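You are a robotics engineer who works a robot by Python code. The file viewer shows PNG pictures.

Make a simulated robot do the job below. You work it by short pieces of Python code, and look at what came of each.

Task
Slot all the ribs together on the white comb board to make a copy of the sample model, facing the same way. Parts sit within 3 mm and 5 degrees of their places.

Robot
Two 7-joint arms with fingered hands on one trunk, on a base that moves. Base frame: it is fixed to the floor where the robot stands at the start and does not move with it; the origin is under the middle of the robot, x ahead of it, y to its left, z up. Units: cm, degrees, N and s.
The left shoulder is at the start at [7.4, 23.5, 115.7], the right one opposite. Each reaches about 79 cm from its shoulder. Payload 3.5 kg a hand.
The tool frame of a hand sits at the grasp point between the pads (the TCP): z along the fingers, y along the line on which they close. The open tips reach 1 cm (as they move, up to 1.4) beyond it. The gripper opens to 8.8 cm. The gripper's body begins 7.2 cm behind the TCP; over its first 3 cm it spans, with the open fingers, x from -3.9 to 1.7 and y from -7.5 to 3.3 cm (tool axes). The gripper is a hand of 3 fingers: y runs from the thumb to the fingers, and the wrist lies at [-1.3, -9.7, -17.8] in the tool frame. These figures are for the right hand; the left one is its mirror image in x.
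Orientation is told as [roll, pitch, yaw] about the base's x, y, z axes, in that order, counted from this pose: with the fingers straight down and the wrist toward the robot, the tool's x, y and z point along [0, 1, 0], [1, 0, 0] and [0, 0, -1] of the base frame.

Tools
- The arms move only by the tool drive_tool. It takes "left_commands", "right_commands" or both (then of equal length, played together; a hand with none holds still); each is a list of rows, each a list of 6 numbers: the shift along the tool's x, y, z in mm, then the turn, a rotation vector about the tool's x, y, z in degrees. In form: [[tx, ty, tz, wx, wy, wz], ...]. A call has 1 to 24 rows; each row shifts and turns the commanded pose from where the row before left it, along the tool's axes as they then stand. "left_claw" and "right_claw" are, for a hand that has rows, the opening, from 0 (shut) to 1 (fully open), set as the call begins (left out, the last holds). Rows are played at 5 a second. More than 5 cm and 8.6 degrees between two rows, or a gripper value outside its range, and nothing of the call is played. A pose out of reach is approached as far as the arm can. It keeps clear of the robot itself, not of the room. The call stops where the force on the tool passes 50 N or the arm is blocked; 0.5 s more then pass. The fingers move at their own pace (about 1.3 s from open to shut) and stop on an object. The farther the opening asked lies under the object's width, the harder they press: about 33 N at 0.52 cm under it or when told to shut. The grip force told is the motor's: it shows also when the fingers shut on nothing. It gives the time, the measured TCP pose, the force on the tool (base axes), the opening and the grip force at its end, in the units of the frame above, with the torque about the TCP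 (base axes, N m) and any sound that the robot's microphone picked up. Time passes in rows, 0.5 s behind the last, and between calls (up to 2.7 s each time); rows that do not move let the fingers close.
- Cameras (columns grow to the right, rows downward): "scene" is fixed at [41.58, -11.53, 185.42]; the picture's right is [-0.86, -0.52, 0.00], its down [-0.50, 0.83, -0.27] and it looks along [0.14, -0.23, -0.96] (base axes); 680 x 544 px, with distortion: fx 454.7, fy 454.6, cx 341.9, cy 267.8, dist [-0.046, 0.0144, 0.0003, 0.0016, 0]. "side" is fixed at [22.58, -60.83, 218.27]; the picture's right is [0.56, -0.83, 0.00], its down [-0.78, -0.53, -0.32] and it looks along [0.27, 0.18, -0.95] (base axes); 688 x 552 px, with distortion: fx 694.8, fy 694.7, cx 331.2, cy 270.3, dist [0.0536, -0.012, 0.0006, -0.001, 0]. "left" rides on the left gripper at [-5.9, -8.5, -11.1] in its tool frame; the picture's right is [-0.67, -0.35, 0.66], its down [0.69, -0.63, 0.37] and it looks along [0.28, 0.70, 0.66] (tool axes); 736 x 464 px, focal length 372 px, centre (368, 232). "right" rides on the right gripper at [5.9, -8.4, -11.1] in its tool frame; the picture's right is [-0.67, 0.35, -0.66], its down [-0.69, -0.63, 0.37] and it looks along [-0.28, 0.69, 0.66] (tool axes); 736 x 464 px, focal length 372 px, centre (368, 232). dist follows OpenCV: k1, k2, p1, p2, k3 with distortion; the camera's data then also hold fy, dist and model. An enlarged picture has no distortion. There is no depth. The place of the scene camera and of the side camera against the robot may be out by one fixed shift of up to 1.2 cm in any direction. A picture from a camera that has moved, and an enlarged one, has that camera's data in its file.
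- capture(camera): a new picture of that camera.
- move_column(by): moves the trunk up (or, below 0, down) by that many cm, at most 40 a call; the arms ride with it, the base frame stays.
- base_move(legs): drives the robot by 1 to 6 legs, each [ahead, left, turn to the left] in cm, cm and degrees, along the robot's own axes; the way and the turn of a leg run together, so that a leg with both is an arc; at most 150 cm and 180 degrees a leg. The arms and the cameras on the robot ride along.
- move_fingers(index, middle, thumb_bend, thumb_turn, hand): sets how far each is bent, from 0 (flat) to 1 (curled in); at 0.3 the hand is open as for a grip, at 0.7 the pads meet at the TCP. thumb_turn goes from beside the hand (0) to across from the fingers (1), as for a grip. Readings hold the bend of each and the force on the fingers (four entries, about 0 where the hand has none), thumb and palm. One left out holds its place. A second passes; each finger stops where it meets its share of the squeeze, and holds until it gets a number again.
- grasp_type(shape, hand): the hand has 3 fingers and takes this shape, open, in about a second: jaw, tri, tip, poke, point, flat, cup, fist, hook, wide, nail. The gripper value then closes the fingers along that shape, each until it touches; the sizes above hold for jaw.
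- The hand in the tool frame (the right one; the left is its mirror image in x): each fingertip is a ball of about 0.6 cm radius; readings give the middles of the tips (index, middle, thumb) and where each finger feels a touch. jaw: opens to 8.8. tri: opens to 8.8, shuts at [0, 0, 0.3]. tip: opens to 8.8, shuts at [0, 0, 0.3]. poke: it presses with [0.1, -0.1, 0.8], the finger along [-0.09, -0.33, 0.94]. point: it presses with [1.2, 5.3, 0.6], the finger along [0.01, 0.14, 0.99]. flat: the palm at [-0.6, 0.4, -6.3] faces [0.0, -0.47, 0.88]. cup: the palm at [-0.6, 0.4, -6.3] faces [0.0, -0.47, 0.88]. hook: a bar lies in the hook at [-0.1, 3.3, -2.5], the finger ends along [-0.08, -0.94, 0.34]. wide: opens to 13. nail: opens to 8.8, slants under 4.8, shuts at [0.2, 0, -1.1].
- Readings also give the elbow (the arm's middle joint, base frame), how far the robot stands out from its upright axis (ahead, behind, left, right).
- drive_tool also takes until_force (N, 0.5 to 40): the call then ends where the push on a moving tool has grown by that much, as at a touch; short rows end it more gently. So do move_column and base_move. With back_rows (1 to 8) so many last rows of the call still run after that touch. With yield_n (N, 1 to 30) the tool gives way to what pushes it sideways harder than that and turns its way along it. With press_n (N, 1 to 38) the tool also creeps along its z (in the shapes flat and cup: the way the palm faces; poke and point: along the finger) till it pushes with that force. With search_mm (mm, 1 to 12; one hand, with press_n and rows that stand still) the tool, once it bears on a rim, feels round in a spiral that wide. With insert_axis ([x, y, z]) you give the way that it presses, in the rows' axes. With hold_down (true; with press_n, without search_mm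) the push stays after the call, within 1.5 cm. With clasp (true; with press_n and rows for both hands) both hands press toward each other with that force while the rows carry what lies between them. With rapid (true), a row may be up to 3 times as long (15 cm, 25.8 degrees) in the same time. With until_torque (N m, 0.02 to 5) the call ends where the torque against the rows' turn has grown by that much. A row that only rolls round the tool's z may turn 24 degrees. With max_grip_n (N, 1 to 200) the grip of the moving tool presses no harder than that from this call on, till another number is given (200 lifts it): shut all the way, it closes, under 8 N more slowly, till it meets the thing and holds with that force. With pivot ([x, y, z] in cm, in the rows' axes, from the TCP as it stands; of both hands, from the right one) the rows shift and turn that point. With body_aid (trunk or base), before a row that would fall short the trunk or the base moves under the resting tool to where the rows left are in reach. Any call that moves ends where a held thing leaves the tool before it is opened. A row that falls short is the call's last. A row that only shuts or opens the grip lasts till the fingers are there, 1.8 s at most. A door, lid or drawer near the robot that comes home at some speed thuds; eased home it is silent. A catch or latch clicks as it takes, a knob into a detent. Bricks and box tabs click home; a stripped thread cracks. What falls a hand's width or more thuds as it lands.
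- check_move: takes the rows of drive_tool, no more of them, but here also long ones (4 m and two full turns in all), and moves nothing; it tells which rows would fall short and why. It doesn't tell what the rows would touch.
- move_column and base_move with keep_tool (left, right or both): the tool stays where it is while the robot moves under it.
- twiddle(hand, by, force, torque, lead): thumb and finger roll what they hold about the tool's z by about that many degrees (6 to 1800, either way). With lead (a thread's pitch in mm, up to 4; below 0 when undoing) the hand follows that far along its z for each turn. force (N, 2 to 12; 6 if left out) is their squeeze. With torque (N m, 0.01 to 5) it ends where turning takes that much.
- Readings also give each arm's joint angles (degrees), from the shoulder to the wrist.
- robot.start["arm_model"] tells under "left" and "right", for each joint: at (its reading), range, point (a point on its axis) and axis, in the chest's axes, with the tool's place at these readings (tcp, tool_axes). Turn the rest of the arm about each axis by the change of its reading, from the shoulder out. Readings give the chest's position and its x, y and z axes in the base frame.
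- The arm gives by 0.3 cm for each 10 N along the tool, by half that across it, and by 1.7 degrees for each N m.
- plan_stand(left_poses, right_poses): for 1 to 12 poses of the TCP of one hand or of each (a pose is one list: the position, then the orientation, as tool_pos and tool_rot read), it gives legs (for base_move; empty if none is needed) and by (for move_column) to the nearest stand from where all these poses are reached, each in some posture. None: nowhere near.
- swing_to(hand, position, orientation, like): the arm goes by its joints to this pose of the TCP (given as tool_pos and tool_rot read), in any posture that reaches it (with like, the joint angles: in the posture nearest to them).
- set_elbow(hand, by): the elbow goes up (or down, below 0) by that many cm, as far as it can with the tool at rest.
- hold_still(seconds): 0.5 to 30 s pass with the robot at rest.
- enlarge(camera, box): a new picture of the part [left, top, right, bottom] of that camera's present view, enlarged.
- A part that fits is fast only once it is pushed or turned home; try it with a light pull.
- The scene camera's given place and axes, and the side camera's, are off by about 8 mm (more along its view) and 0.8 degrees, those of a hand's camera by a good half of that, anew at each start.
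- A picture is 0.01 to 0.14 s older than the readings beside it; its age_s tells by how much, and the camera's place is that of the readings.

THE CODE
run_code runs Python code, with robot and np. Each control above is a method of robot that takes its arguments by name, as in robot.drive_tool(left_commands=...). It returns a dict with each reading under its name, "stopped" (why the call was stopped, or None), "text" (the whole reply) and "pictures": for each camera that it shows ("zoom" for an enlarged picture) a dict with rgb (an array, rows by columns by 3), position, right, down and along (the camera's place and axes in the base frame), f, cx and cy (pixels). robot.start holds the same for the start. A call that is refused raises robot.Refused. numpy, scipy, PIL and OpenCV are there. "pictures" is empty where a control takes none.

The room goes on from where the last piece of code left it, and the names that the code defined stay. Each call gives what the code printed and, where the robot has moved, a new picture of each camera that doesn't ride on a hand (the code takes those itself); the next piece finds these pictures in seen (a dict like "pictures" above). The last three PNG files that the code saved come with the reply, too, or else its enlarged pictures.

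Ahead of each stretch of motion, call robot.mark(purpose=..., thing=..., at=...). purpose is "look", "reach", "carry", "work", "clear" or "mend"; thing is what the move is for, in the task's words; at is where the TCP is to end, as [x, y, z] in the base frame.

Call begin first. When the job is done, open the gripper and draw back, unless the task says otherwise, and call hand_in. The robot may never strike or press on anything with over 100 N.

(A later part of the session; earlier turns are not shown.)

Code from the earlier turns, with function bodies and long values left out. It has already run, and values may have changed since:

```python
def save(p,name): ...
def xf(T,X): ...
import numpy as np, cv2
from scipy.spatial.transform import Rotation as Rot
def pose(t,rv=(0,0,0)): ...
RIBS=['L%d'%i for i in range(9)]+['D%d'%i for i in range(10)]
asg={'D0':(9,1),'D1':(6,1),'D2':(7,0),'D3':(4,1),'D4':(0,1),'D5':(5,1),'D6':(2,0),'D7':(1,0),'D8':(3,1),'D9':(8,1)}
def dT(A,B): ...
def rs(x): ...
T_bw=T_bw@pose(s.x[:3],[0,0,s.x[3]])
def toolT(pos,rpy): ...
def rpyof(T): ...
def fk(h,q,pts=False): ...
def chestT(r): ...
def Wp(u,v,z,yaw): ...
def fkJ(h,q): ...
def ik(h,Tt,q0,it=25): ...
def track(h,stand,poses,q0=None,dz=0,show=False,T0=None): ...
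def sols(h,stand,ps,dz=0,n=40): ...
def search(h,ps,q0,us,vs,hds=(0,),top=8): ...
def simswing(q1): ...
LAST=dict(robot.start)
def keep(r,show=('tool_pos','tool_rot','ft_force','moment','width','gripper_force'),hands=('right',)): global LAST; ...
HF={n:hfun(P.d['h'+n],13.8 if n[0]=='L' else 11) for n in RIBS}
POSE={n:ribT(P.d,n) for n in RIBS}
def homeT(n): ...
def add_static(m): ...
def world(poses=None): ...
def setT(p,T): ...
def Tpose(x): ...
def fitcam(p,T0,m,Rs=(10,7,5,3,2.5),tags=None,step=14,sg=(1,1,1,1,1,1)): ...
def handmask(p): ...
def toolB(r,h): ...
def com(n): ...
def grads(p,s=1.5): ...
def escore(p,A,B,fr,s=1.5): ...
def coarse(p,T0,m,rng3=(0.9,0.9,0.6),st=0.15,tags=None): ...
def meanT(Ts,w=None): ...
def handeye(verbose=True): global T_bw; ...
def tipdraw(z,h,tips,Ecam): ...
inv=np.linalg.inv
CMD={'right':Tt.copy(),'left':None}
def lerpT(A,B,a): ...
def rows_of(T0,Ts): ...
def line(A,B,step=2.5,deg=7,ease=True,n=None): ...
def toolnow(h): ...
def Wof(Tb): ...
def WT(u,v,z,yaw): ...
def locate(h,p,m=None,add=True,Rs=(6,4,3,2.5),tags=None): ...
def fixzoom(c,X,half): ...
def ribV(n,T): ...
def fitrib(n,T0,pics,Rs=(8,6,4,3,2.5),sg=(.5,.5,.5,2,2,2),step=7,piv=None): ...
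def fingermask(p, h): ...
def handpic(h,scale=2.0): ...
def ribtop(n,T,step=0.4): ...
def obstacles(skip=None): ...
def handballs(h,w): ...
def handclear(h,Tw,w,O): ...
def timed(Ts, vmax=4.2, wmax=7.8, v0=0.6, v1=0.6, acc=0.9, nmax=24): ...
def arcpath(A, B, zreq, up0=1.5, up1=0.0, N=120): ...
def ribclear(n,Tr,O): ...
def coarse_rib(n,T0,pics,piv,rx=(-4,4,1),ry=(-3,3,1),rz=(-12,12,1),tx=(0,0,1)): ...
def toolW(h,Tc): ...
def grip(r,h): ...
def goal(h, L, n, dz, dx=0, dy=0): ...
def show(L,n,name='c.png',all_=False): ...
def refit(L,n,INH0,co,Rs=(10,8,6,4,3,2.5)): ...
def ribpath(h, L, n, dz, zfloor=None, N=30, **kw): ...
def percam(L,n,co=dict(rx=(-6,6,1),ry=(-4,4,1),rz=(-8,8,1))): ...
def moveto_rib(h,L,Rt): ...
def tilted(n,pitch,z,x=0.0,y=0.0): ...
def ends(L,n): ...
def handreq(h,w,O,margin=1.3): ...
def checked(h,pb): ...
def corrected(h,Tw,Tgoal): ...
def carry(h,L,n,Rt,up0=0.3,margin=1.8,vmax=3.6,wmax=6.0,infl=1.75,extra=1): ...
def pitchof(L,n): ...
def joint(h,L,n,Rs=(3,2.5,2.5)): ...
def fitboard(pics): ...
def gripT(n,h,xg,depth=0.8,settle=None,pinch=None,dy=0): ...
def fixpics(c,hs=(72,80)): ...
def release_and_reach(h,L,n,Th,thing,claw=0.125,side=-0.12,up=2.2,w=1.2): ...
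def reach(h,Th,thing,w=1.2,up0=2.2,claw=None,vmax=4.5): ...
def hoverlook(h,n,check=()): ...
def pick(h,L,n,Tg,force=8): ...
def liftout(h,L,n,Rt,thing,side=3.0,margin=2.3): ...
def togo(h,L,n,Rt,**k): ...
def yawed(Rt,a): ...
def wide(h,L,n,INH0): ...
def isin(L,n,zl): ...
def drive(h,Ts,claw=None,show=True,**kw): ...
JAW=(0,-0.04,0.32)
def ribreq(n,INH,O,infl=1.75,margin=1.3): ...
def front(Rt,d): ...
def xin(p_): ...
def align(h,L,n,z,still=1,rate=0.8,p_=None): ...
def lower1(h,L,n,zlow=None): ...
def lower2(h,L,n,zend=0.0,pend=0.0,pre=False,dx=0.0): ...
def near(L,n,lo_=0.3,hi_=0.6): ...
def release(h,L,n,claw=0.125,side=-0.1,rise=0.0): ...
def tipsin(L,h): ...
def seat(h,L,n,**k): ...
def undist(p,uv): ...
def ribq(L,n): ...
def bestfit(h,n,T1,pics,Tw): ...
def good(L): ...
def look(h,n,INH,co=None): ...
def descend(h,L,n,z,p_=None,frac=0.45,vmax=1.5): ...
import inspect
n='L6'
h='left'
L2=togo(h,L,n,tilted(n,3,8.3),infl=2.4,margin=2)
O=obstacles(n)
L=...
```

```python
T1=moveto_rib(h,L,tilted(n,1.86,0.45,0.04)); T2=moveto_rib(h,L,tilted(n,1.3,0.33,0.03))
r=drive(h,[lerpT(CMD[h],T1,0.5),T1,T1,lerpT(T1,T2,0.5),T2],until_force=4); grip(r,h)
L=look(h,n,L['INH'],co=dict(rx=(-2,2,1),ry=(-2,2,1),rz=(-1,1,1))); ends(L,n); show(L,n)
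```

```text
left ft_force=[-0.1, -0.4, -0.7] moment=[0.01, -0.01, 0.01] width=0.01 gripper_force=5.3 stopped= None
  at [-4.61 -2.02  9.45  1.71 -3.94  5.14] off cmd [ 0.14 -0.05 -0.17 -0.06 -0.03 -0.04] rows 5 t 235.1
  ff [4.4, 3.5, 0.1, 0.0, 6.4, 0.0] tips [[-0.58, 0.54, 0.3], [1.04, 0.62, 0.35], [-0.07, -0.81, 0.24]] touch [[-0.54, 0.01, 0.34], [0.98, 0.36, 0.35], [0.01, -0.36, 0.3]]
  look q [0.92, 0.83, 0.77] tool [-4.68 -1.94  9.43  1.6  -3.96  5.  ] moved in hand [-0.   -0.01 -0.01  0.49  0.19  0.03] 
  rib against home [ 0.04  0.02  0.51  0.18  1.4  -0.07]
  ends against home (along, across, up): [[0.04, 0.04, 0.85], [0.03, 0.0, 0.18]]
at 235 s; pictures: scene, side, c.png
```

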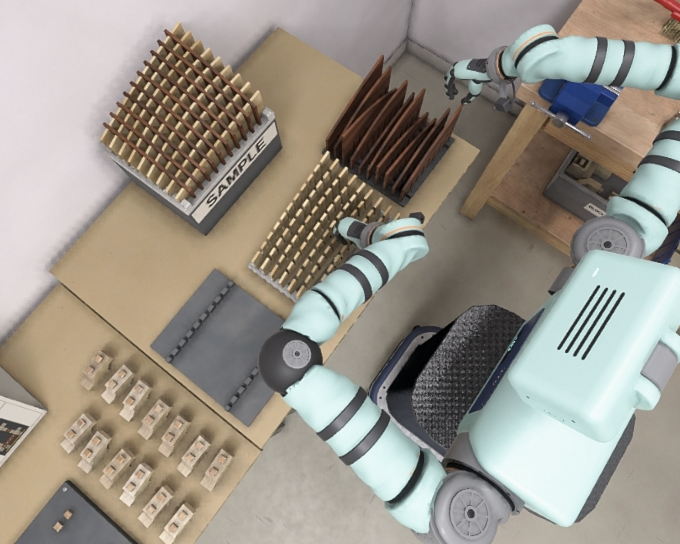

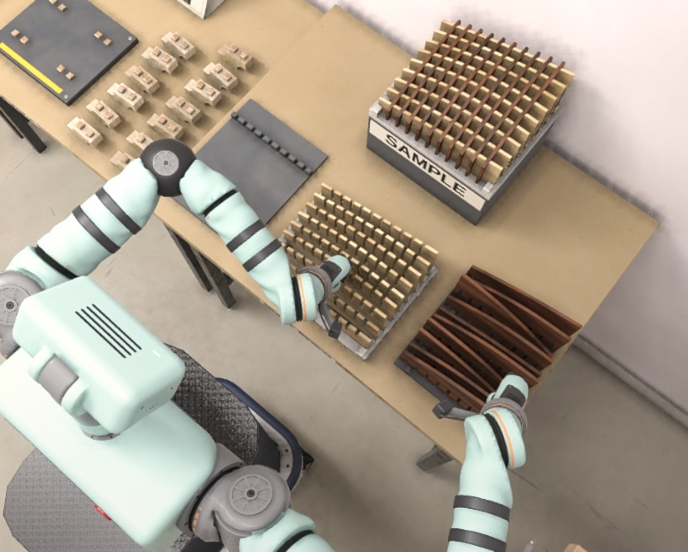

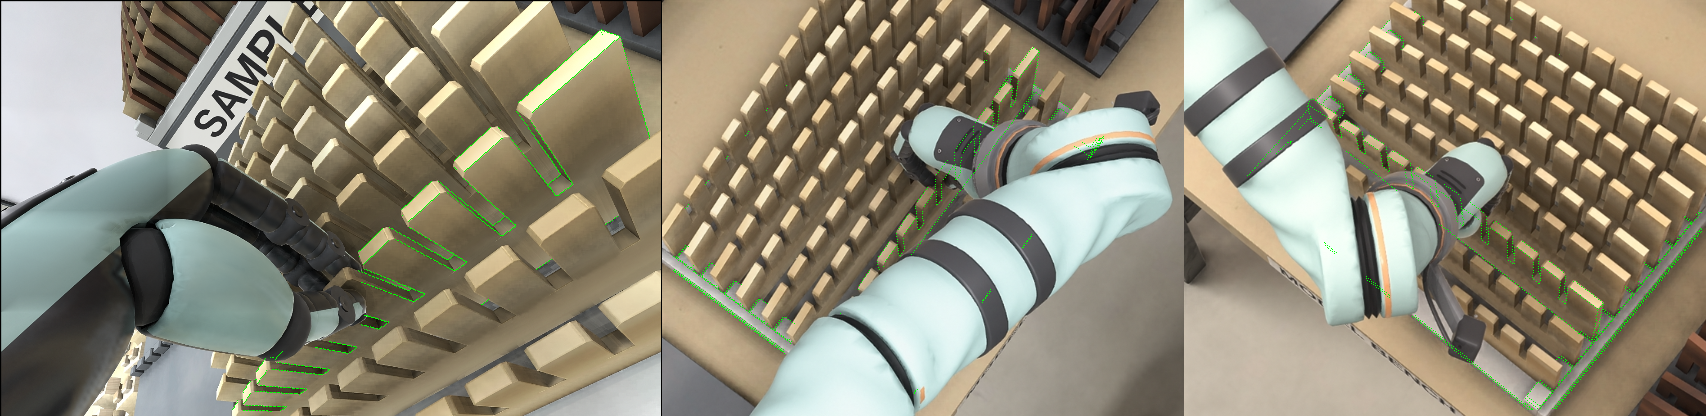

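```python
r=release('left',L,n,side=-0.15,rise=1.0,claw=0.125)
for k in ('L6','L7','L8'):
    Tk,inf,sd=fitrib(k,homeT(k),fixpics(xf(homeT(k),[0,0,5])),Rs=(8,5,3,2.5)); print(k,inf,dT(homeT(k),Tk).round(2))
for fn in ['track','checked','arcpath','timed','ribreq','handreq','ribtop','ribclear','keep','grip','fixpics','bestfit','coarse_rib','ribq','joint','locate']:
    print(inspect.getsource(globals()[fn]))
save(np.zeros((8,8,3),np.uint8),'c.png')
```

```text
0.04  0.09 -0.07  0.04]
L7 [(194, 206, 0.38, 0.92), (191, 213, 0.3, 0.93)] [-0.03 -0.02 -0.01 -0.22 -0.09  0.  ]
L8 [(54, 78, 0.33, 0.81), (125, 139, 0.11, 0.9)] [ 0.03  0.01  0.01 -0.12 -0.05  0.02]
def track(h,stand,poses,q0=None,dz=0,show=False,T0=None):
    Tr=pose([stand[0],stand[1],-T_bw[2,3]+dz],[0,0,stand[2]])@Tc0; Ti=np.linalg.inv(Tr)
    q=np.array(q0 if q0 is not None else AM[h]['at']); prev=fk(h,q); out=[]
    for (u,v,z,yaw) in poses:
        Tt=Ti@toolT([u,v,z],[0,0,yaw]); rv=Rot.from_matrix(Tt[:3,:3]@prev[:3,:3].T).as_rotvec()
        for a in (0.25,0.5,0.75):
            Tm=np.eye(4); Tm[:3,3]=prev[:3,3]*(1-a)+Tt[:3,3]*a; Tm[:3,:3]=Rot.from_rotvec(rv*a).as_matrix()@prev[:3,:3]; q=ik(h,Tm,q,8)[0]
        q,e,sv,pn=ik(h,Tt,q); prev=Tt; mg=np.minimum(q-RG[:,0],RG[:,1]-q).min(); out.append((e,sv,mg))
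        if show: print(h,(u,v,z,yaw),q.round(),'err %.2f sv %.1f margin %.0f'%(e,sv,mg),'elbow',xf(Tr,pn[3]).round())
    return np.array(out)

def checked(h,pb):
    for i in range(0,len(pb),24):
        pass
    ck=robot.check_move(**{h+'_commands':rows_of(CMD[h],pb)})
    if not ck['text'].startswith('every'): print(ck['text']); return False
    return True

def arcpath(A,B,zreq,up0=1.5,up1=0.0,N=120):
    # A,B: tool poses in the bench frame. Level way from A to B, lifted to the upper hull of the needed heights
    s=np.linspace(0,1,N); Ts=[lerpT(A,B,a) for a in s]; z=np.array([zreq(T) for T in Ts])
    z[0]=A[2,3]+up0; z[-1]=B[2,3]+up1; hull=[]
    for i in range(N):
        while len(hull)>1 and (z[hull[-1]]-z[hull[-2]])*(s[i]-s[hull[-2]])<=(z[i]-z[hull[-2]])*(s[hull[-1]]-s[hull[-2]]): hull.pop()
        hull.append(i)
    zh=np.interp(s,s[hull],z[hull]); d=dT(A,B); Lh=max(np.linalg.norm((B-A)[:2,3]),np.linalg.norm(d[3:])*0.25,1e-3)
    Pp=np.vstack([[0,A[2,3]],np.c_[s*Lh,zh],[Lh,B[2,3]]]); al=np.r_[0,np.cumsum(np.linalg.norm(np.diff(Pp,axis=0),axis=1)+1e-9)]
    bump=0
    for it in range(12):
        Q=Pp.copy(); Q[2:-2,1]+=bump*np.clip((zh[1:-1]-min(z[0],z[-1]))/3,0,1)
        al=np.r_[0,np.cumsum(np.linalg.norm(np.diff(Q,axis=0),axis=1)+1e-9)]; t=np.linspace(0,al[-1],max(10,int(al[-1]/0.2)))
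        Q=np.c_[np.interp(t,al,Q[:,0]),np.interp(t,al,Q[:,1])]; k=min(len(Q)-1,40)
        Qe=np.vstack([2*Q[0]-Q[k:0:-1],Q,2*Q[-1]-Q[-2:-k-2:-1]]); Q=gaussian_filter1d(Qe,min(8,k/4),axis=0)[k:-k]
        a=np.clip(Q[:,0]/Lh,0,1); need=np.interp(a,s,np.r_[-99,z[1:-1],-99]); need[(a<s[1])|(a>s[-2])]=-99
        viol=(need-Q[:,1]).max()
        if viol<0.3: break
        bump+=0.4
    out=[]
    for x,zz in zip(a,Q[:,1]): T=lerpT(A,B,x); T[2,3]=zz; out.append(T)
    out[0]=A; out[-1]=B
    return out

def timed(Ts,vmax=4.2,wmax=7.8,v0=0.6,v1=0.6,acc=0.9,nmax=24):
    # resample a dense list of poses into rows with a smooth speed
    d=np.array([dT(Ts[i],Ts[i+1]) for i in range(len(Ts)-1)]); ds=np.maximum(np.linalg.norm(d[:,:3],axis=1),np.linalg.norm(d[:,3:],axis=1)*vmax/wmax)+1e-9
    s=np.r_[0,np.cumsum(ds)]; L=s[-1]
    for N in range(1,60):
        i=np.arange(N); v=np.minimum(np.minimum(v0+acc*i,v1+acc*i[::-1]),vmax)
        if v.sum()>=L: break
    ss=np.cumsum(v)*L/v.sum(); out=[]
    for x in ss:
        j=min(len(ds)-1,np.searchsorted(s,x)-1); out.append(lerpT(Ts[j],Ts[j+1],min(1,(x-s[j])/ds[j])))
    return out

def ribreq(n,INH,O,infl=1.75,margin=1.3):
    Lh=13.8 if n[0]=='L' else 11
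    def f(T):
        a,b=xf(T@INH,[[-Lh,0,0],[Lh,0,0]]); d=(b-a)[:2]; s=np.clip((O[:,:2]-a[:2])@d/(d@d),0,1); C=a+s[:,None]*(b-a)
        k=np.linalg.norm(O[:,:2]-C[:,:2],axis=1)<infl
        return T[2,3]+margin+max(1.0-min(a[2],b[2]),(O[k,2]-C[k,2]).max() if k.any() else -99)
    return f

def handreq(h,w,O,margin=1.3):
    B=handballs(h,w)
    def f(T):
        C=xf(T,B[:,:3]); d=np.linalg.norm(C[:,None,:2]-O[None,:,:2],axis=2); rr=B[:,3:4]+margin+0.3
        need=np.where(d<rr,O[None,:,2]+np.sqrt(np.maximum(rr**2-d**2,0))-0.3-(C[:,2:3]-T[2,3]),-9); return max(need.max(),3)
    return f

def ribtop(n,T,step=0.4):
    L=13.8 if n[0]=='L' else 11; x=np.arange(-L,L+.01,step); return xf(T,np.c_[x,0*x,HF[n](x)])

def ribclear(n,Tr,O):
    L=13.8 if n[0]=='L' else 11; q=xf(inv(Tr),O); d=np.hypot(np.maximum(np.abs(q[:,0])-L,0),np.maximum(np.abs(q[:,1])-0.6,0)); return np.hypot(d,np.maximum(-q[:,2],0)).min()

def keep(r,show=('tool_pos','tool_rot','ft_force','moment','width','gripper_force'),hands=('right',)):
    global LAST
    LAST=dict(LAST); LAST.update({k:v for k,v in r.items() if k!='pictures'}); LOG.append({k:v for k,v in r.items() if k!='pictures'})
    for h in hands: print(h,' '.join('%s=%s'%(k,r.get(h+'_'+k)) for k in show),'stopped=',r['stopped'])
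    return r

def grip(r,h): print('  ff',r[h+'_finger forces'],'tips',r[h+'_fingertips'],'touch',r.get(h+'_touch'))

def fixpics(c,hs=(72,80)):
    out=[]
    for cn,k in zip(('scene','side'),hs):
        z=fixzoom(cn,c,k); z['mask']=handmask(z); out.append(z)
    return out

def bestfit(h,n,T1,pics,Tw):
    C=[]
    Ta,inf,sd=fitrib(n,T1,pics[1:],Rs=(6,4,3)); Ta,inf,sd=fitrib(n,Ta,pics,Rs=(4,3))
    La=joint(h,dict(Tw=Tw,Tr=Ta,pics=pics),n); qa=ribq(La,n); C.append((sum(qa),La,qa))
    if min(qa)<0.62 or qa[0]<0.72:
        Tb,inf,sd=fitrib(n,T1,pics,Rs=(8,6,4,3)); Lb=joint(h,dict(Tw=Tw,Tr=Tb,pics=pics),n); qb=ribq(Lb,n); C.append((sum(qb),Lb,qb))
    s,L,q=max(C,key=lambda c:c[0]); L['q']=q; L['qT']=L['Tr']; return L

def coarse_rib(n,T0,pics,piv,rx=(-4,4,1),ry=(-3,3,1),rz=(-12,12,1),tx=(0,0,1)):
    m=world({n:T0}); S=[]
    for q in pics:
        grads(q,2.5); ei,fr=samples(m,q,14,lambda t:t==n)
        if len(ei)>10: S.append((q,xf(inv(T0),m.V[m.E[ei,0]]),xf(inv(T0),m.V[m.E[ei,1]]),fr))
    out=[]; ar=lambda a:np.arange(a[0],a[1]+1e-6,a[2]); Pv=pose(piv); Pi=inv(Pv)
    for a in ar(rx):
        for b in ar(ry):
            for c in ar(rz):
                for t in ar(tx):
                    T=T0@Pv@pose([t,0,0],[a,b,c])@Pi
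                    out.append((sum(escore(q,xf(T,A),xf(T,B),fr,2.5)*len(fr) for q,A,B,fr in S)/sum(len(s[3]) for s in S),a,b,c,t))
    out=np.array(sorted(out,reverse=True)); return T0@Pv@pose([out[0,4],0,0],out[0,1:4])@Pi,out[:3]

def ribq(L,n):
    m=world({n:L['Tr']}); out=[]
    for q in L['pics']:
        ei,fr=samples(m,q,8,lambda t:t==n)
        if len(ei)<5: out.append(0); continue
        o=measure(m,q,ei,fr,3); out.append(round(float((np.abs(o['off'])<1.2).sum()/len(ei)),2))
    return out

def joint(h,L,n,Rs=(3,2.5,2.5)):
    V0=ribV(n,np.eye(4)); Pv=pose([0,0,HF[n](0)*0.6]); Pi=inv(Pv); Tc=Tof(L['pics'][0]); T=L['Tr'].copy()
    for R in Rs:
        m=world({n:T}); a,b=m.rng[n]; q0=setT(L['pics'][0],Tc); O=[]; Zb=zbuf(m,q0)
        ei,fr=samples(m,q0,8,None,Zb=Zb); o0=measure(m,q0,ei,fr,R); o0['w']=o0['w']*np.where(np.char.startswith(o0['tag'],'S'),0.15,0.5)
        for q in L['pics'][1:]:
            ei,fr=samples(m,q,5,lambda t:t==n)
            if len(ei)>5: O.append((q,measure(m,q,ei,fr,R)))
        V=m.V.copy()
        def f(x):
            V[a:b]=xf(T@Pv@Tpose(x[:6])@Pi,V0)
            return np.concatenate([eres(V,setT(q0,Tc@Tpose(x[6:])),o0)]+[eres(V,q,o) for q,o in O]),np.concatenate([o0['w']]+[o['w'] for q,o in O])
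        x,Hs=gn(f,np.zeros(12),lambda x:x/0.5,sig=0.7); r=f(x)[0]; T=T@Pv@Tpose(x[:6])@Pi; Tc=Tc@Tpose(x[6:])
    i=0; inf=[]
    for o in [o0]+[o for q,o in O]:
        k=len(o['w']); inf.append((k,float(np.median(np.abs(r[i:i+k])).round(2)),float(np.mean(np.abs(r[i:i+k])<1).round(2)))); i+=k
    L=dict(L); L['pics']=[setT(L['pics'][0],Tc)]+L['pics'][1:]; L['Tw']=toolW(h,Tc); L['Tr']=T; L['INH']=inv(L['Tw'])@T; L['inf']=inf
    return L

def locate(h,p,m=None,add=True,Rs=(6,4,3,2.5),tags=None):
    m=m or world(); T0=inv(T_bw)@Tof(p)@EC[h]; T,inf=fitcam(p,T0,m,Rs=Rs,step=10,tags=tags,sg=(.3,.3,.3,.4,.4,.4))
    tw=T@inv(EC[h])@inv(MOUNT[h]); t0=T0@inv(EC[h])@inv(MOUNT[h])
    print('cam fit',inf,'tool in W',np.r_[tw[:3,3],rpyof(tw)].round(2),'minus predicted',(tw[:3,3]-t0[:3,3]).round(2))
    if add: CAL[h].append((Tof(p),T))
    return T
at 237 s; pictures: scene, side, c.png
```

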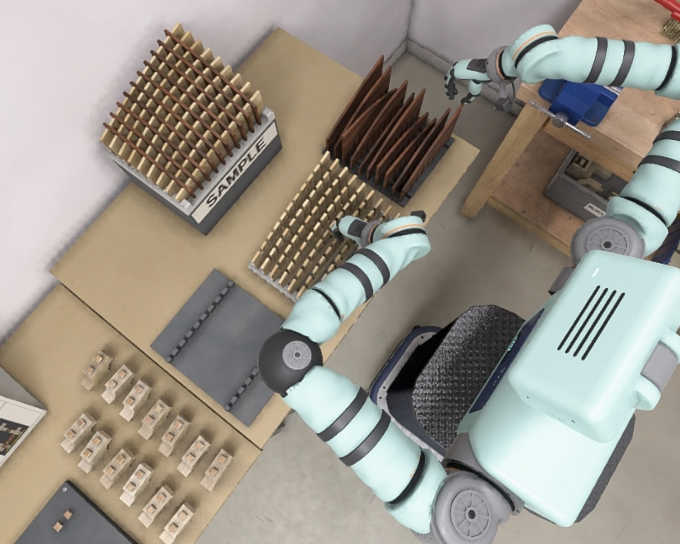

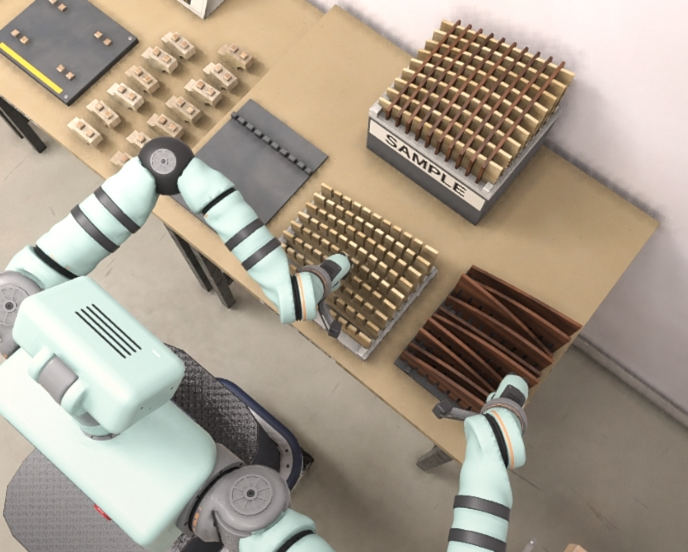

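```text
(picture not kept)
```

```python
h='left'; O=obstacles(); A=inv(T_bw)@CMD[h]; Th=toolT([-5,29,22],[0,0,0])
path=timed(arcpath(A,Th,handreq(h,1.1,O,1.8),up0=3.5),vmax=4.5,v0=0.7,v1=0.8,acc=1.0)
print(len(path),'hand clear',[round(float(handclear(h,T,1.1,O)),1) for T in path]); pb=[T_bw@T for T in path]
robot.mark(purpose='clear',thing='placed light ribs',at=list(pb[-1][:3,3].round(1)))
if checked(h,pb): r=drive(h,pb)
print(LAST.get('left_elbow'),LAST.get('left_joints'))
for k in [x for x in RIBS if x[0]=='L']:
    Tk,inf,sd=fitrib(k,homeT(k),fixpics(xf(homeT(k),[0,0,5])),Rs=(6,4,3,2.5)); print(k,asg[k],inf,dT(homeT(k),Tk).round(2)); POSE[k]=Tk
z=fixpics(np.array([0,0,5.]),hs=(80,95)); save(np.hstack([z[0]['rgb'][:540],z[1]['rgb'][:540]]),'c.png')
```

```text
12 hand clear [0.2, 1.5, 3.4, 5.0, 7.1, 9.5, 12.0, 14.6, 17.1, 18.9, 19.3, 19.5]
left ft_force=[1.0, 0.1, -0.2] moment=[0.04, -0.01, -0.01] width=1.08 gripper_force=0.0 stopped= None
  at [-5.13 29.23 22.27  0.03 -0.22  0.07] off cmd [ 0.23 -0.13 -0.27 -0.22  0.03 -0.07] rows 12 t 240.9
[34.83, 20.19, 124.96] None
L0 (8, 1) [(254, 257, 0.33, 0.87), (247, 248, 0.17, 0.9)] [-0.02 -0.05  0.03 -0.24 -0.02 -0.02]
L1 (0, 1) [(197, 197, 0.13, 0.94), (196, 198, 0.09, 0.95)] [ 0.03  0.01 -0.02 -0.03 -0.    0.08]
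L2 (5, 1) [(222, 226, 0.18, 0.92), (227, 230, 0.15, 0.95)] [-0.05 -0.02  0.05 -0.06 -0.08  0.01]
L3 (6, 1) [(231, 235, 0.23, 0.89), (245, 249, 0.14, 0.94)] [-0.01 -0.03  0.03 -0.12 -0.07 -0.02]
L4 (4, 0) [(222, 223, 0.16, 0.93), (226, 227, 0.15, 0.95)] [ 0.06 -0.    0.03  0.06  0.   -0.11]
L5 (7, 1) [(241, 246, 0.23, 0.87), (242, 248, 0.15, 0.93)] [ 0.04 -0.02  0.05 -0.08 -0.05  0.  ]
L6 (2, 0) [(220, 220, 0.17, 0.9), (220, 223, 0.18, 0.93)] [ 0.06 -0.01  0.01  0.07 -0.    0.05]
L7 (3, 1) [(228, 228, 0.12, 0.93), (211, 213, 0.12, 0.92)] [-0.03 -0.02  0.   -0.03 -0.07 -0.  ]
L8 (1, 1) [(201, 206, 0.16, 0.94), (213, 215, 0.14, 0.97)] [ 0.02  0.03 -0.05 -0.08 -0.07 -0.01]
at 241 s; pictures: scene, side, c.png
```

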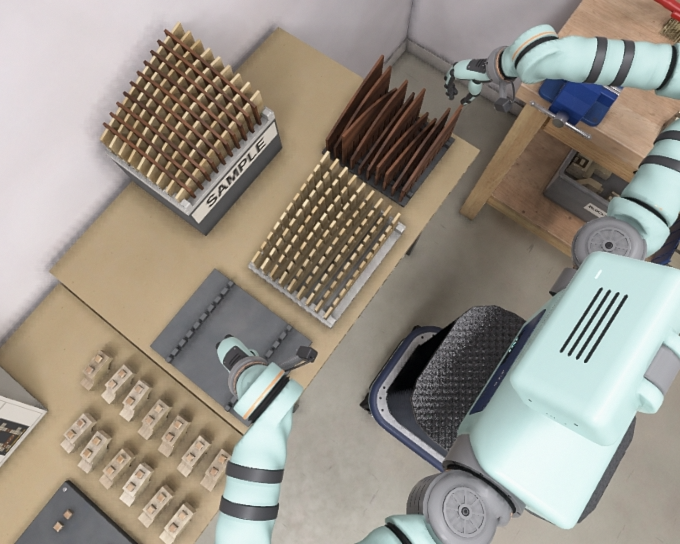

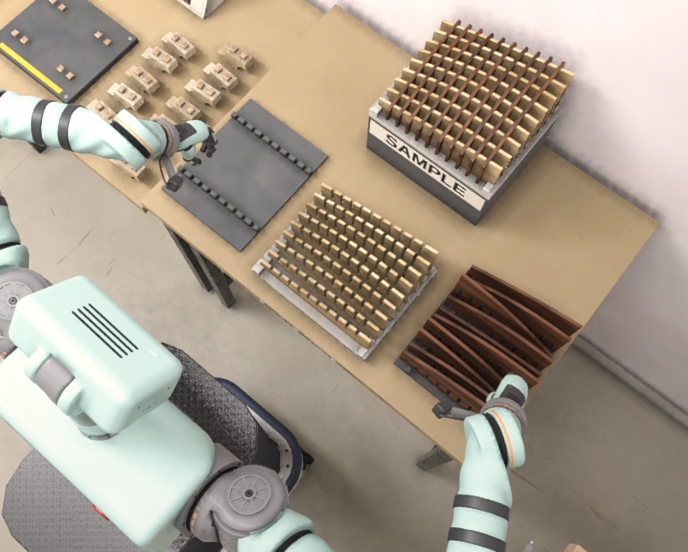

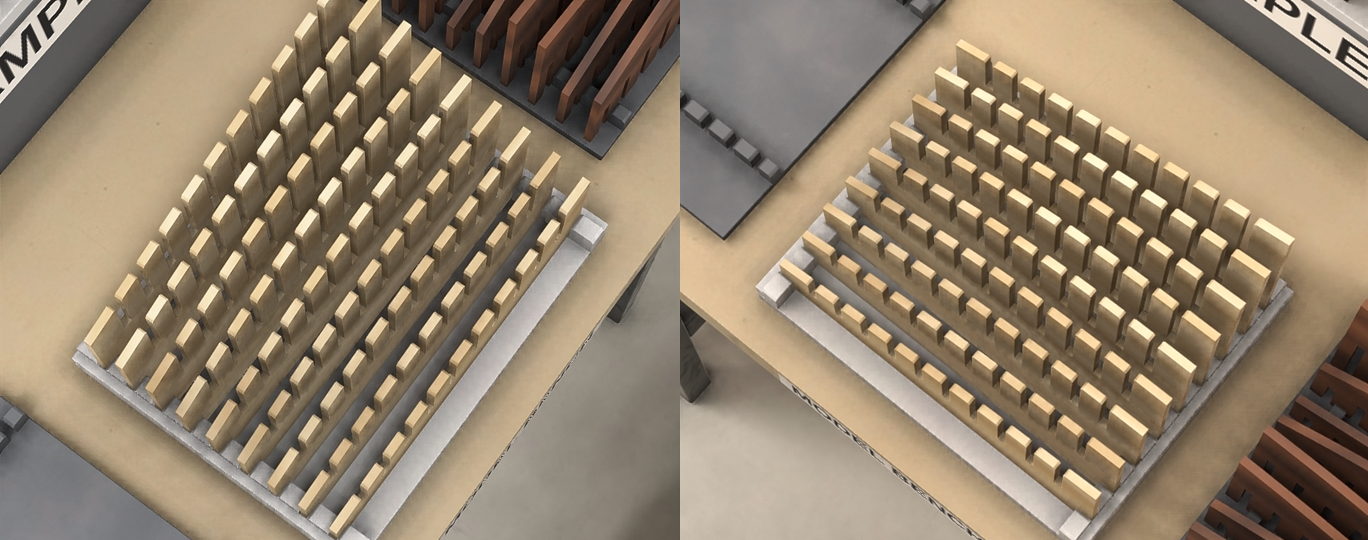

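```python
DK=['D0','D1','D3','D5','D4','D9','D8','D2','D6','D7']
LS={asg[k][0]:k for k in RIBS if k[0]=='L'}
def lightH(n):
    v=homeT(n)[1,3]; return np.array([HF[LS[k]](xf(inv(homeT(LS[k])),[(k-4)*2.4,v,0])[0]) for k in range(9)],float)
gone=[]
for k in DK:
    hh='right' if asg[k][1] else 'left'; c=com(k); xg=float(c[0])
    O=np.vstack([ribtop(j,POSE[j]) for j in RIBS if j!=k and j not in gone and j[0]=='D'])
    Tg=gripT(k,hh,xg,0.8,None,JAW); INH=inv(Tg)@POSE[k]
    Ol=np.vstack([ribtop(j,homeT(j)) for j in RIBS if j[0]=='L' or j in gone])
    cl=[round(handclear(hh,pose([0,0,z])@homeT(k)@inv(INH),0.6,Ol),2) for z in (1.0,1.3,1.6,1.9)]
    print(k,asg[k],'com',np.round(c,2),'rack clear open/shut',round(handclear(hh,Tg,1.1,O),2),round(handclear(hh,Tg,0.3,O),2),'lattice clear',cl)
    print('   light H',lightH(k).round(1),'\n   dark  H',np.round([HF[k](xf(inv(homeT(k)),[(i-4)*2.4,homeT(k)[1,3],0])[0]) for i in range(9)],1), 'rackpose',np.r_[POSE[k][:3,3],Rot.from_matrix(POSE[k][:3,:3]).as_euler('xyz',degrees=True)].round(2))
    gone.append(k)
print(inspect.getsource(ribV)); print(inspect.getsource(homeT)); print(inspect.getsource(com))
```

```text
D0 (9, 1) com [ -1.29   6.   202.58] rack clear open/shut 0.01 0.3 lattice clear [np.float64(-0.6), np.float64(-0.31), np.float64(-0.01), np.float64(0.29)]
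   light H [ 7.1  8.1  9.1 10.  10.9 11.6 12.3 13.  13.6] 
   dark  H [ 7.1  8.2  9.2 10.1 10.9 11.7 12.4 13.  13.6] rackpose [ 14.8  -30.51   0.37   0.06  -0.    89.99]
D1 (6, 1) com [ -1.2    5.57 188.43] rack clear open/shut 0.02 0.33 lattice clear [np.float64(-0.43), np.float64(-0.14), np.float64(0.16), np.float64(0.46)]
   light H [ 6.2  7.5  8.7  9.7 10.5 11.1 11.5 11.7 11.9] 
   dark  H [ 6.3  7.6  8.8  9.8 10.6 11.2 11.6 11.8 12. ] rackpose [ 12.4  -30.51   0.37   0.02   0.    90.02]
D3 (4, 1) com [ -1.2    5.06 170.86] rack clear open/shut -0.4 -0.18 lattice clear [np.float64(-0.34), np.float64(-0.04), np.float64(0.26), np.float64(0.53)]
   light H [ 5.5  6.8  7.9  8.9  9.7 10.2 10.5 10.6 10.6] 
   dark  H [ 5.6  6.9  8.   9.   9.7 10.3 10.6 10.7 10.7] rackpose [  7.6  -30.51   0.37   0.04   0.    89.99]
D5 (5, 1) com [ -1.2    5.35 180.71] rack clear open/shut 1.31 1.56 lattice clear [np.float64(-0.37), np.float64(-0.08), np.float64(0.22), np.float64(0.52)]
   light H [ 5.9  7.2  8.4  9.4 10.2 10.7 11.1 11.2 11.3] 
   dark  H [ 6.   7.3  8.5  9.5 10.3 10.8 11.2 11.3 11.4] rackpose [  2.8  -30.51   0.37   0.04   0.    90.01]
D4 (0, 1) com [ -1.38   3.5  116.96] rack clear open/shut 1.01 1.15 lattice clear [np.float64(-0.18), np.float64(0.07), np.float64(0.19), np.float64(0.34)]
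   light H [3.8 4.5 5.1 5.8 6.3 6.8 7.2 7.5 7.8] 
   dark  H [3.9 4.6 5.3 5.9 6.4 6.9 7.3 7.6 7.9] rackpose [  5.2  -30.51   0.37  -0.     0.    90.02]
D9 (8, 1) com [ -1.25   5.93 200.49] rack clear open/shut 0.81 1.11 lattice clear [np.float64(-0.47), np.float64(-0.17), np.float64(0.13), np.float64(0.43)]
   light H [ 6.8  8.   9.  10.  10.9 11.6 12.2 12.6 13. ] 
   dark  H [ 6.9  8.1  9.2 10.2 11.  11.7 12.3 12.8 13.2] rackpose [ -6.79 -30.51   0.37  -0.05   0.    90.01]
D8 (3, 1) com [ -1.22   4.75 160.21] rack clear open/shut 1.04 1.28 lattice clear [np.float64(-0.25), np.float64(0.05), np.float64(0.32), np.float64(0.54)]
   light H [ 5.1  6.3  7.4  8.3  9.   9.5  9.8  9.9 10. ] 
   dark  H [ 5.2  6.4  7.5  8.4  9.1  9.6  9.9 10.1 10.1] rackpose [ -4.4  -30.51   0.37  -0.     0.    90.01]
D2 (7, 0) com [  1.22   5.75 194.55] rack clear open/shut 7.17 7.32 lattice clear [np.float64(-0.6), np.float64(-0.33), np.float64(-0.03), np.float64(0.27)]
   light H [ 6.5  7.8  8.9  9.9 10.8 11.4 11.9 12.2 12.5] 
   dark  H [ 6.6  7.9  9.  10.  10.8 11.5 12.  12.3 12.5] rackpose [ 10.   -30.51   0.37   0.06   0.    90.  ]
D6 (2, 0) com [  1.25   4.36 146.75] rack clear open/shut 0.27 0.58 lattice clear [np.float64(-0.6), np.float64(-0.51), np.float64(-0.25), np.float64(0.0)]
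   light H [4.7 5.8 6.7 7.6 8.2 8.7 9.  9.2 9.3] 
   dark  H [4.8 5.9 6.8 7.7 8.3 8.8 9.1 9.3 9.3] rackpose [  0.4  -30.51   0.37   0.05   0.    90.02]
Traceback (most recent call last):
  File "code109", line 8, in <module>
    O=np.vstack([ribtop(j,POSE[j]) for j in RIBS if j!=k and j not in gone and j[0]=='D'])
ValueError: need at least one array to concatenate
at 241 s; pictures: none, as the robot has not moved
```

```python
def dpose(n,z,pitch=0,x=0,y=0): return homeT(n)@pose([x,y,z],[0,pitch,0])
def dends(L,n,pr=True):
    Pw=np.array([[9.6,homeT(n)[1,3],homeT(n)[2,3]],[-9.6,homeT(n)[1,3],homeT(n)[2,3]]]); e=xf(L['Tr']@inv(homeT(n)),Pw)-Pw
    d=dT(homeT(n),L['Tr'])
    if pr: print('  far (du,dv,dz)',e[0].round(2),'near',e[1].round(2),'roll,pitch,yaw',d[3:].round(2))
    return e
h='right'; n='D0'
Tg=gripT(n,h,float(com(n)[0]),0.8,None,JAW)
print(Wof(CMD[h]),Wof(toolnow(h)))
r=reach(h,pose([0,0,2.6])@Tg,'first dark rib',claw=0.135)
if r is not None:
    L=hoverlook(h,n); show(L,n)
```

```text
[ -6.51 -37.02  20.96   0.05   0.19  -0.2 ] [ -6.42 -36.84  21.01  -0.12   0.28  -0.04]
11 hand clear [7.5, 9.0, 10.4, 9.9, 9.0, 7.6, 5.8, 3.6, 2.1, 1.3, 1.1]
right ft_force=[-0.9, -1.0, 0.0] moment=[-0.01, 0.02, 0.01] width=1.18 gripper_force=0.0 stopped= None
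  at [ 14.81 -31.58  13.97  -0.08  -2.06  -3.11] off cmd [ 0.22 -0.03 -0.13  0.24 -0.08  0.11] rows 11 t 243.6
cam fit {'n': 691, 'tot': 697, 'med': 0.17, 'in1': 0.98} tool in W [ 14.8  -31.55  13.94  -0.11  -2.04  -3.07] minus predicted [-0.01  0.03 -0.03]
  target D0 [(294, 296, 0.17, 0.99), (115, 125, 0.11, 0.89), (110, 113, 0.12, 0.87)] against model [ 0.01 -0.01 -0.02 -0.02 -0.01  0.02]
  joint [(856, 0.15, 0.98), (160, 0.12, 0.88), (160, 0.11, 0.88)] [ 0.01 -0.01 -0.02 -0.01 -0.04  0.03] tool [ 14.8  -31.55  13.94  -0.09  -2.04  -3.06] cmd [ 14.84 -31.79  13.85  -0.    -2.3   -3.  ]
at 244 s; pictures: scene, side, c.png
```

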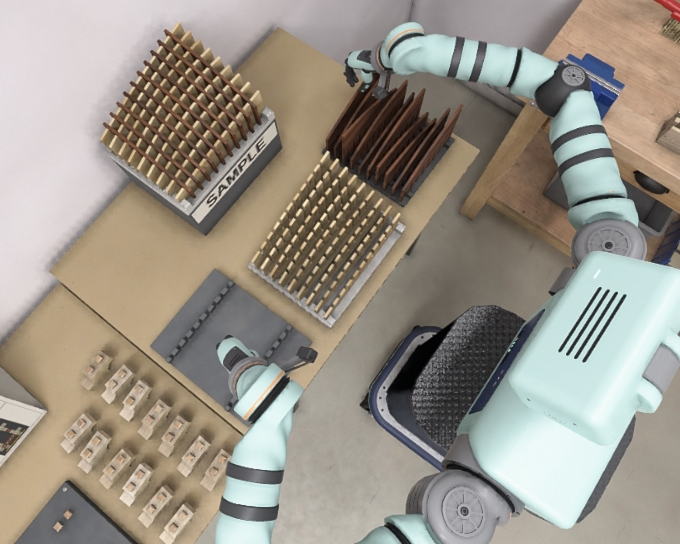

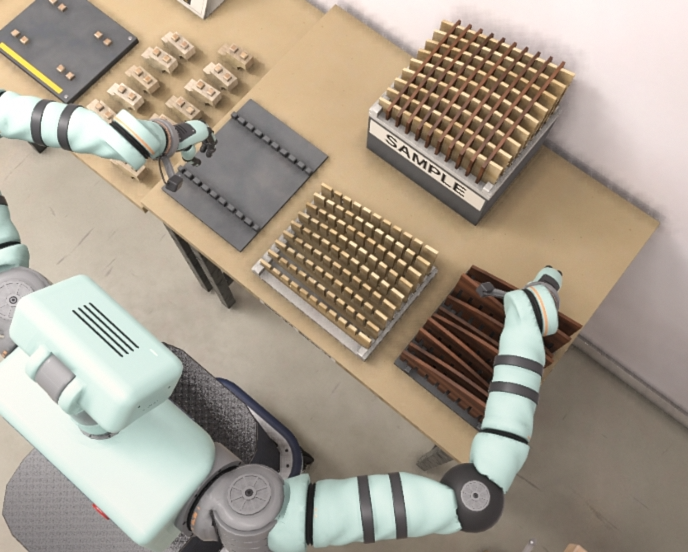

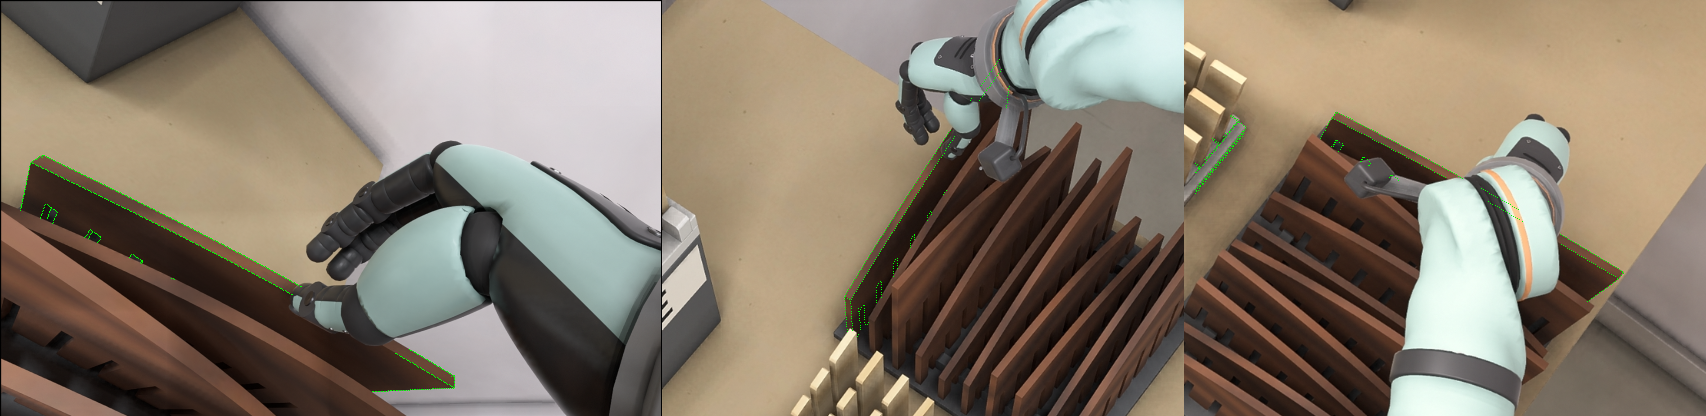

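```python
Tg=gripT(n,h,float(com(n)[0]),0.8,None,JAW)
L1=pick(h,L,n,Tg,force=6)
if L1 is not None:
    L=L1
    L2=liftout(h,L,n,dpose(n,lightH(n)[-1]+1.2),'first dark rib',side=1.5,margin=2.0)
    if L2 is not None: L=L2; tipsin(L,h); show(L,n)
```

```text
right ft_force=[0.0, 0.6, -0.2] moment=[-0.01, 0.02, 0.02] width=1.18 gripper_force=0.1 stopped= None
  at [ 14.93 -31.83  11.15  -0.19  -2.8   -3.08] off cmd [ 0.21  0.04 -0.01 -0.24 -0.29  0.14] rows 4 t 245.2
right ft_force=[-0.5, 0.3, 1.1] moment=[-0.01, -0.01, -0.01] width=0.23 gripper_force=6.6 stopped= None
  at [ 14.93 -31.82  11.1   -0.17  -2.79  -3.08] off cmd [ 0.22  0.03  0.04 -0.23 -0.27  0.14] rows 2 t 246.7
  ff [4.5, 1.9, 0.0, 0.0, 6.2, 0.0] tips [[0.5, 0.59, 0.3], [-1.02, 0.65, 0.28], [0.04, -0.81, 0.13]] touch [[0.48, 0.18, 0.34], [-1.01, 0.34, 0.33], [-0.01, -0.31, 0.27]]
10 rib clear [0.0, 0.0, 1.4, 1.7, 1.7, 1.7, 1.7, 2.4, 3.2, 3.3]
right ft_force=[0.1, 0.0, -0.2] moment=[-0.01, -0.01, 0.01] width=0.14 gripper_force=6.7 stopped= None
  at [ 13.98 -30.5   26.37   0.06  -2.54   2.84] off cmd [ 0.19 -0.04 -0.13  0.03 -0.03 -0.02] rows 10 t 249.6
  ff [4.1, 1.8, 0.0, 0.1, 5.7, 0.1] tips [[0.51, 0.6, 0.31], [-1.02, 0.65, 0.28], [-0.14, -0.77, 0.33]] touch [[0.46, 0.03, 0.26], [-0.97, 0.3, 0.3], [0.08, -0.34, 0.27]]
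  look q [0.96, 0.9, 0.78] tool [ 13.9  -30.47  26.37  -0.04  -2.64   2.8 ] moved in hand [ 0.04  0.05  0.13 -0.65 -0.99  1.99] 
  rib against home [-13.8   18.17  14.86  -1.46  -0.1  -82.19]
  tips in rib [[-0.87, -0.73, 10.44], [-2.4, -0.65, 10.5], [-1.4, 0.69, 10.39]]
at 250 s; pictures: scene, side, c.png
```

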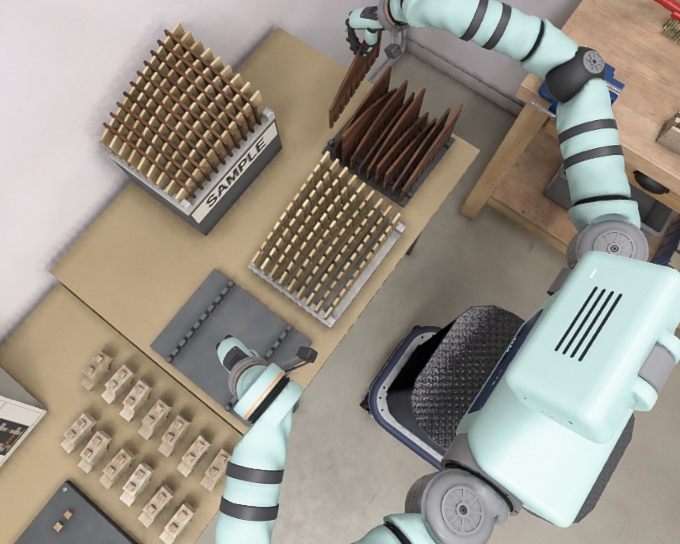

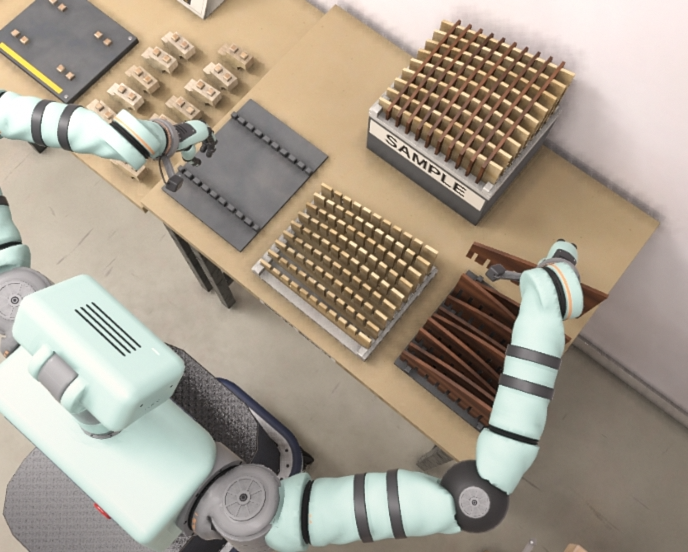

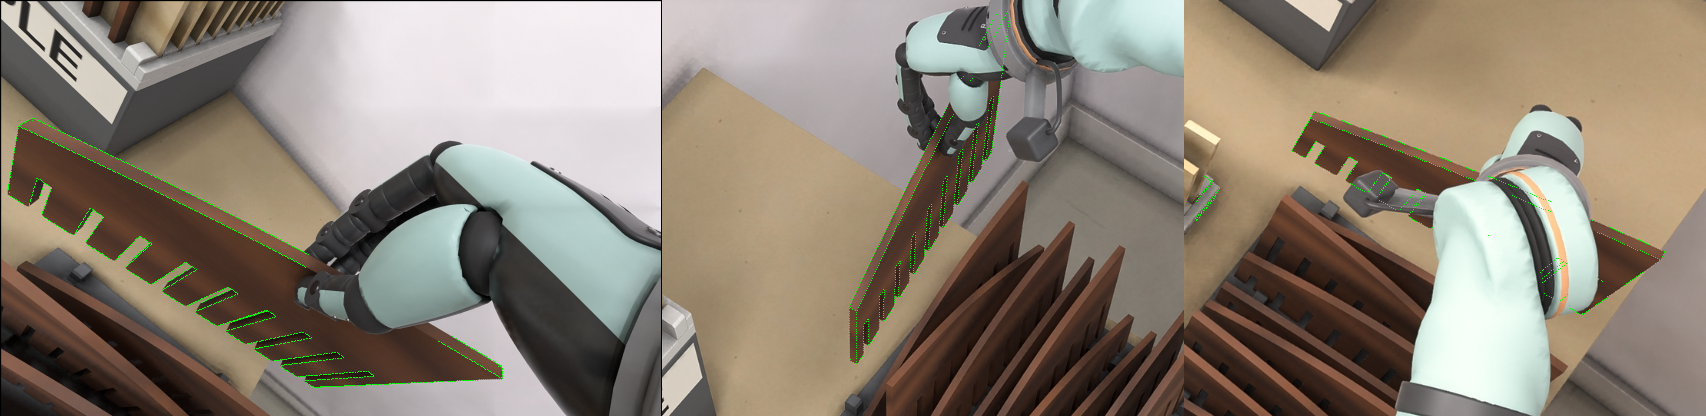

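```python
L2=togo(h,L,n,dpose(n,lightH(n)[-1]+1.1),infl=2.4,margin=1.2,vmax=3.4,wmax=6.5)
if L2 is not None: L=L2; dends(L,n); tipsin(L,h); show(L,n)
```

```text
18 rib clear [3.3, 3.4, 3.4, 2.8, 2.8, 3.4, 3.8, 4.1, 4.1, 4.1, 4.1, 3.6, 2.5, 2.1, 1.9, 1.6, 1.1, 0.9] hand clear 12.3
right ft_force=[0.3, 0.7, -0.4] moment=[0.01, 0.02, 0.05] width=0.18 gripper_force=5.8 stopped= None
  at [  1.57 -10.45  26.12  -1.04  -1.47  85.01] off cmd [ 0.    0.17 -0.04  0.24 -0.1   0.05] rows 20 t 253.7
  ff [4.3, 2.2, 0.1, 0.0, 6.2, 0.0] tips [[0.52, 0.54, 0.36], [-0.87, 0.69, 0.26], [-0.08, -0.78, 0.35]] touch [[0.62, 0.17, 0.37], [-0.86, 0.32, 0.13], [-0.06, -0.39, 0.26]]
  look q [0.94, 0.95, 0.76] tool [  1.52 -10.48  26.08  -1.05  -1.62  85.05] moved in hand [ 0.05 -0.02  0.   -0.35  1.91 -0.86] 
  rib against home [-0.49 -0.31 14.5  -0.19  1.89 -0.84]
  ends against home (along, across, up): [[-0.49, -0.14, 14.87], [-0.5, -0.47, 14.14]]
  far (du,dv,dz) [ 0.49  0.16 14.82] near [ 0.5   0.45 14.19] roll,pitch,yaw [-0.19  1.89 -0.84]
  tips in rib [[-0.9, -0.65, 10.4], [-2.3, -0.7, 10.48], [-1.4, 0.71, 10.37]]
at 254 s; pictures: scene, side, c.png
```

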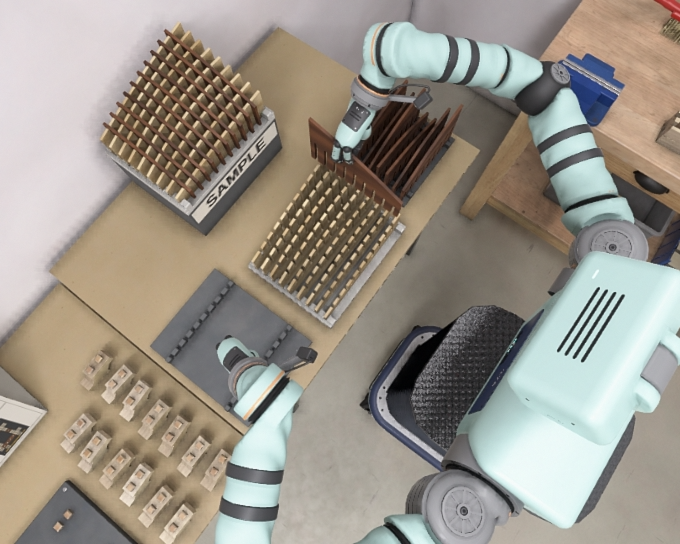

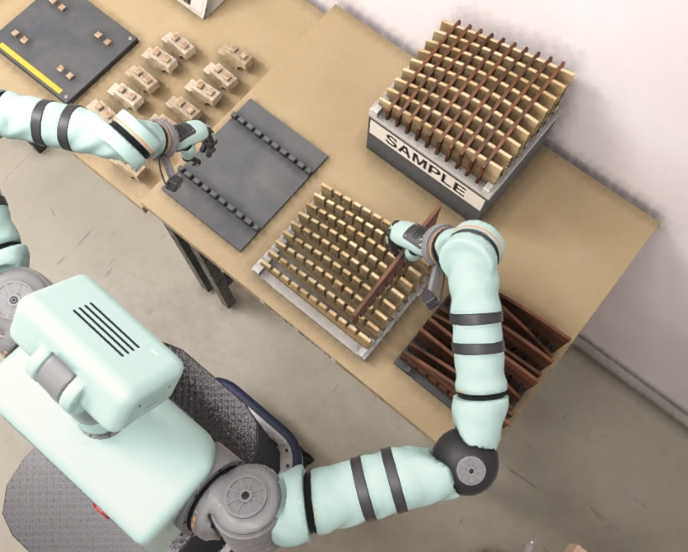

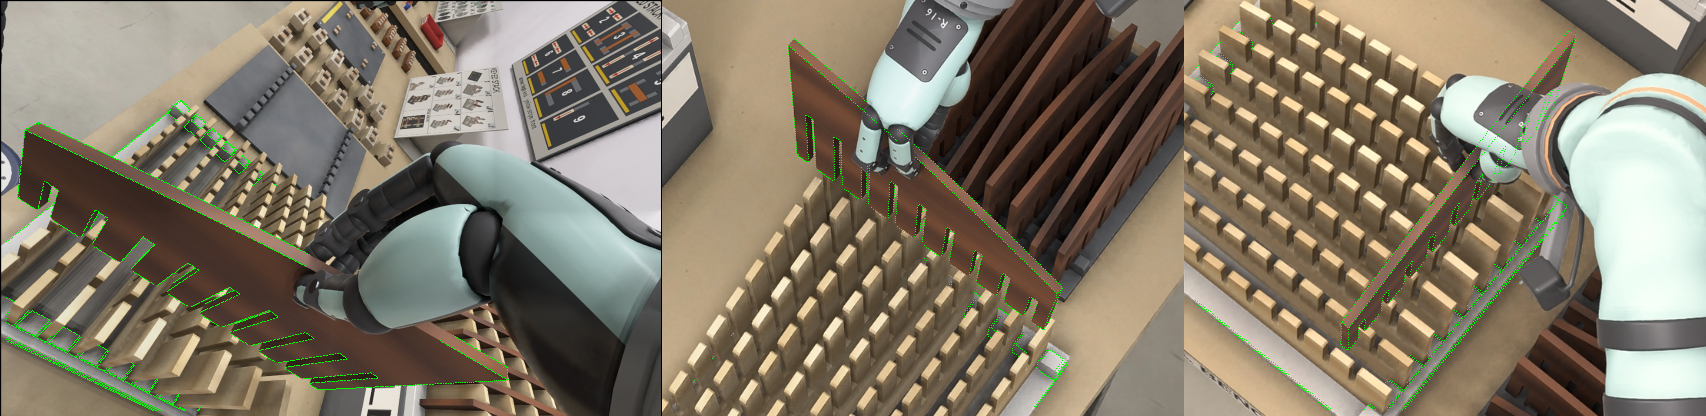

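```python
def dmove(h,L,n,keys,force=None,co=None,**kw):
    # keys: rib poses (bench frame), one per row
    r=drive(h,[moveto_rib(h,L,R) for R in keys],until_force=force,**kw) if force else drive(h,[moveto_rib(h,L,R) for R in keys],**kw); grip(r,h)
    L=look(h,n,L['INH'],co=co or dict(rx=(-2,2,1),ry=(-3,3,1),rz=(-3,3,1))); dends(L,n); return L
def dline(A,B,rate=0.8,step=0.4,nmin=2):
    d=dT(A,B); k=int(max(nmin,np.ceil(max(np.linalg.norm(d[3:])/rate,np.linalg.norm(d[:3])/step))))
    return [lerpT(A,B,(i+1)/k) for i in range(k)]
B=dpose(n,lightH(n)[-1]+0.45)
L=dmove(h,L,n,dline(L['Tr'],B)+[B]); show(L,n)
```

```text
right ft_force=[0.2, 0.0, -0.7] moment=[-0.01, -0.01, 0.06] width=0.18 gripper_force=5.8 stopped= None
  at [  1.4  -10.53  25.5    0.66  -1.31  85.94] off cmd [ 0.04  0.34  0.05  0.06 -0.27 -0.09] rows 4 t 254.6
  ff [4.3, 2.2, 0.0, 0.0, 6.3, 0.0] tips [[0.52, 0.54, 0.36], [-0.87, 0.69, 0.26], [-0.08, -0.78, 0.35]] touch [[0.6, 0.21, 0.42], [-0.91, 0.28, 0.16], [0.02, -0.4, 0.32]]
  look q [0.95, 0.89, 0.75] tool [  1.34 -10.67  25.5    0.54  -1.29  86.  ] moved in hand [ 0.01  0.   -0.    0.39  0.28 -0.  ] 
  rib against home [-0.05  0.01 13.95  0.39  0.55  0.14]
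  far (du,dv,dz) [ 0.05  0.01 14.04] near [ 0.05 -0.04 13.86] roll,pitch,yaw [0.39 0.55 0.14]
at 255 s; pictures: scene, side, c.png
```

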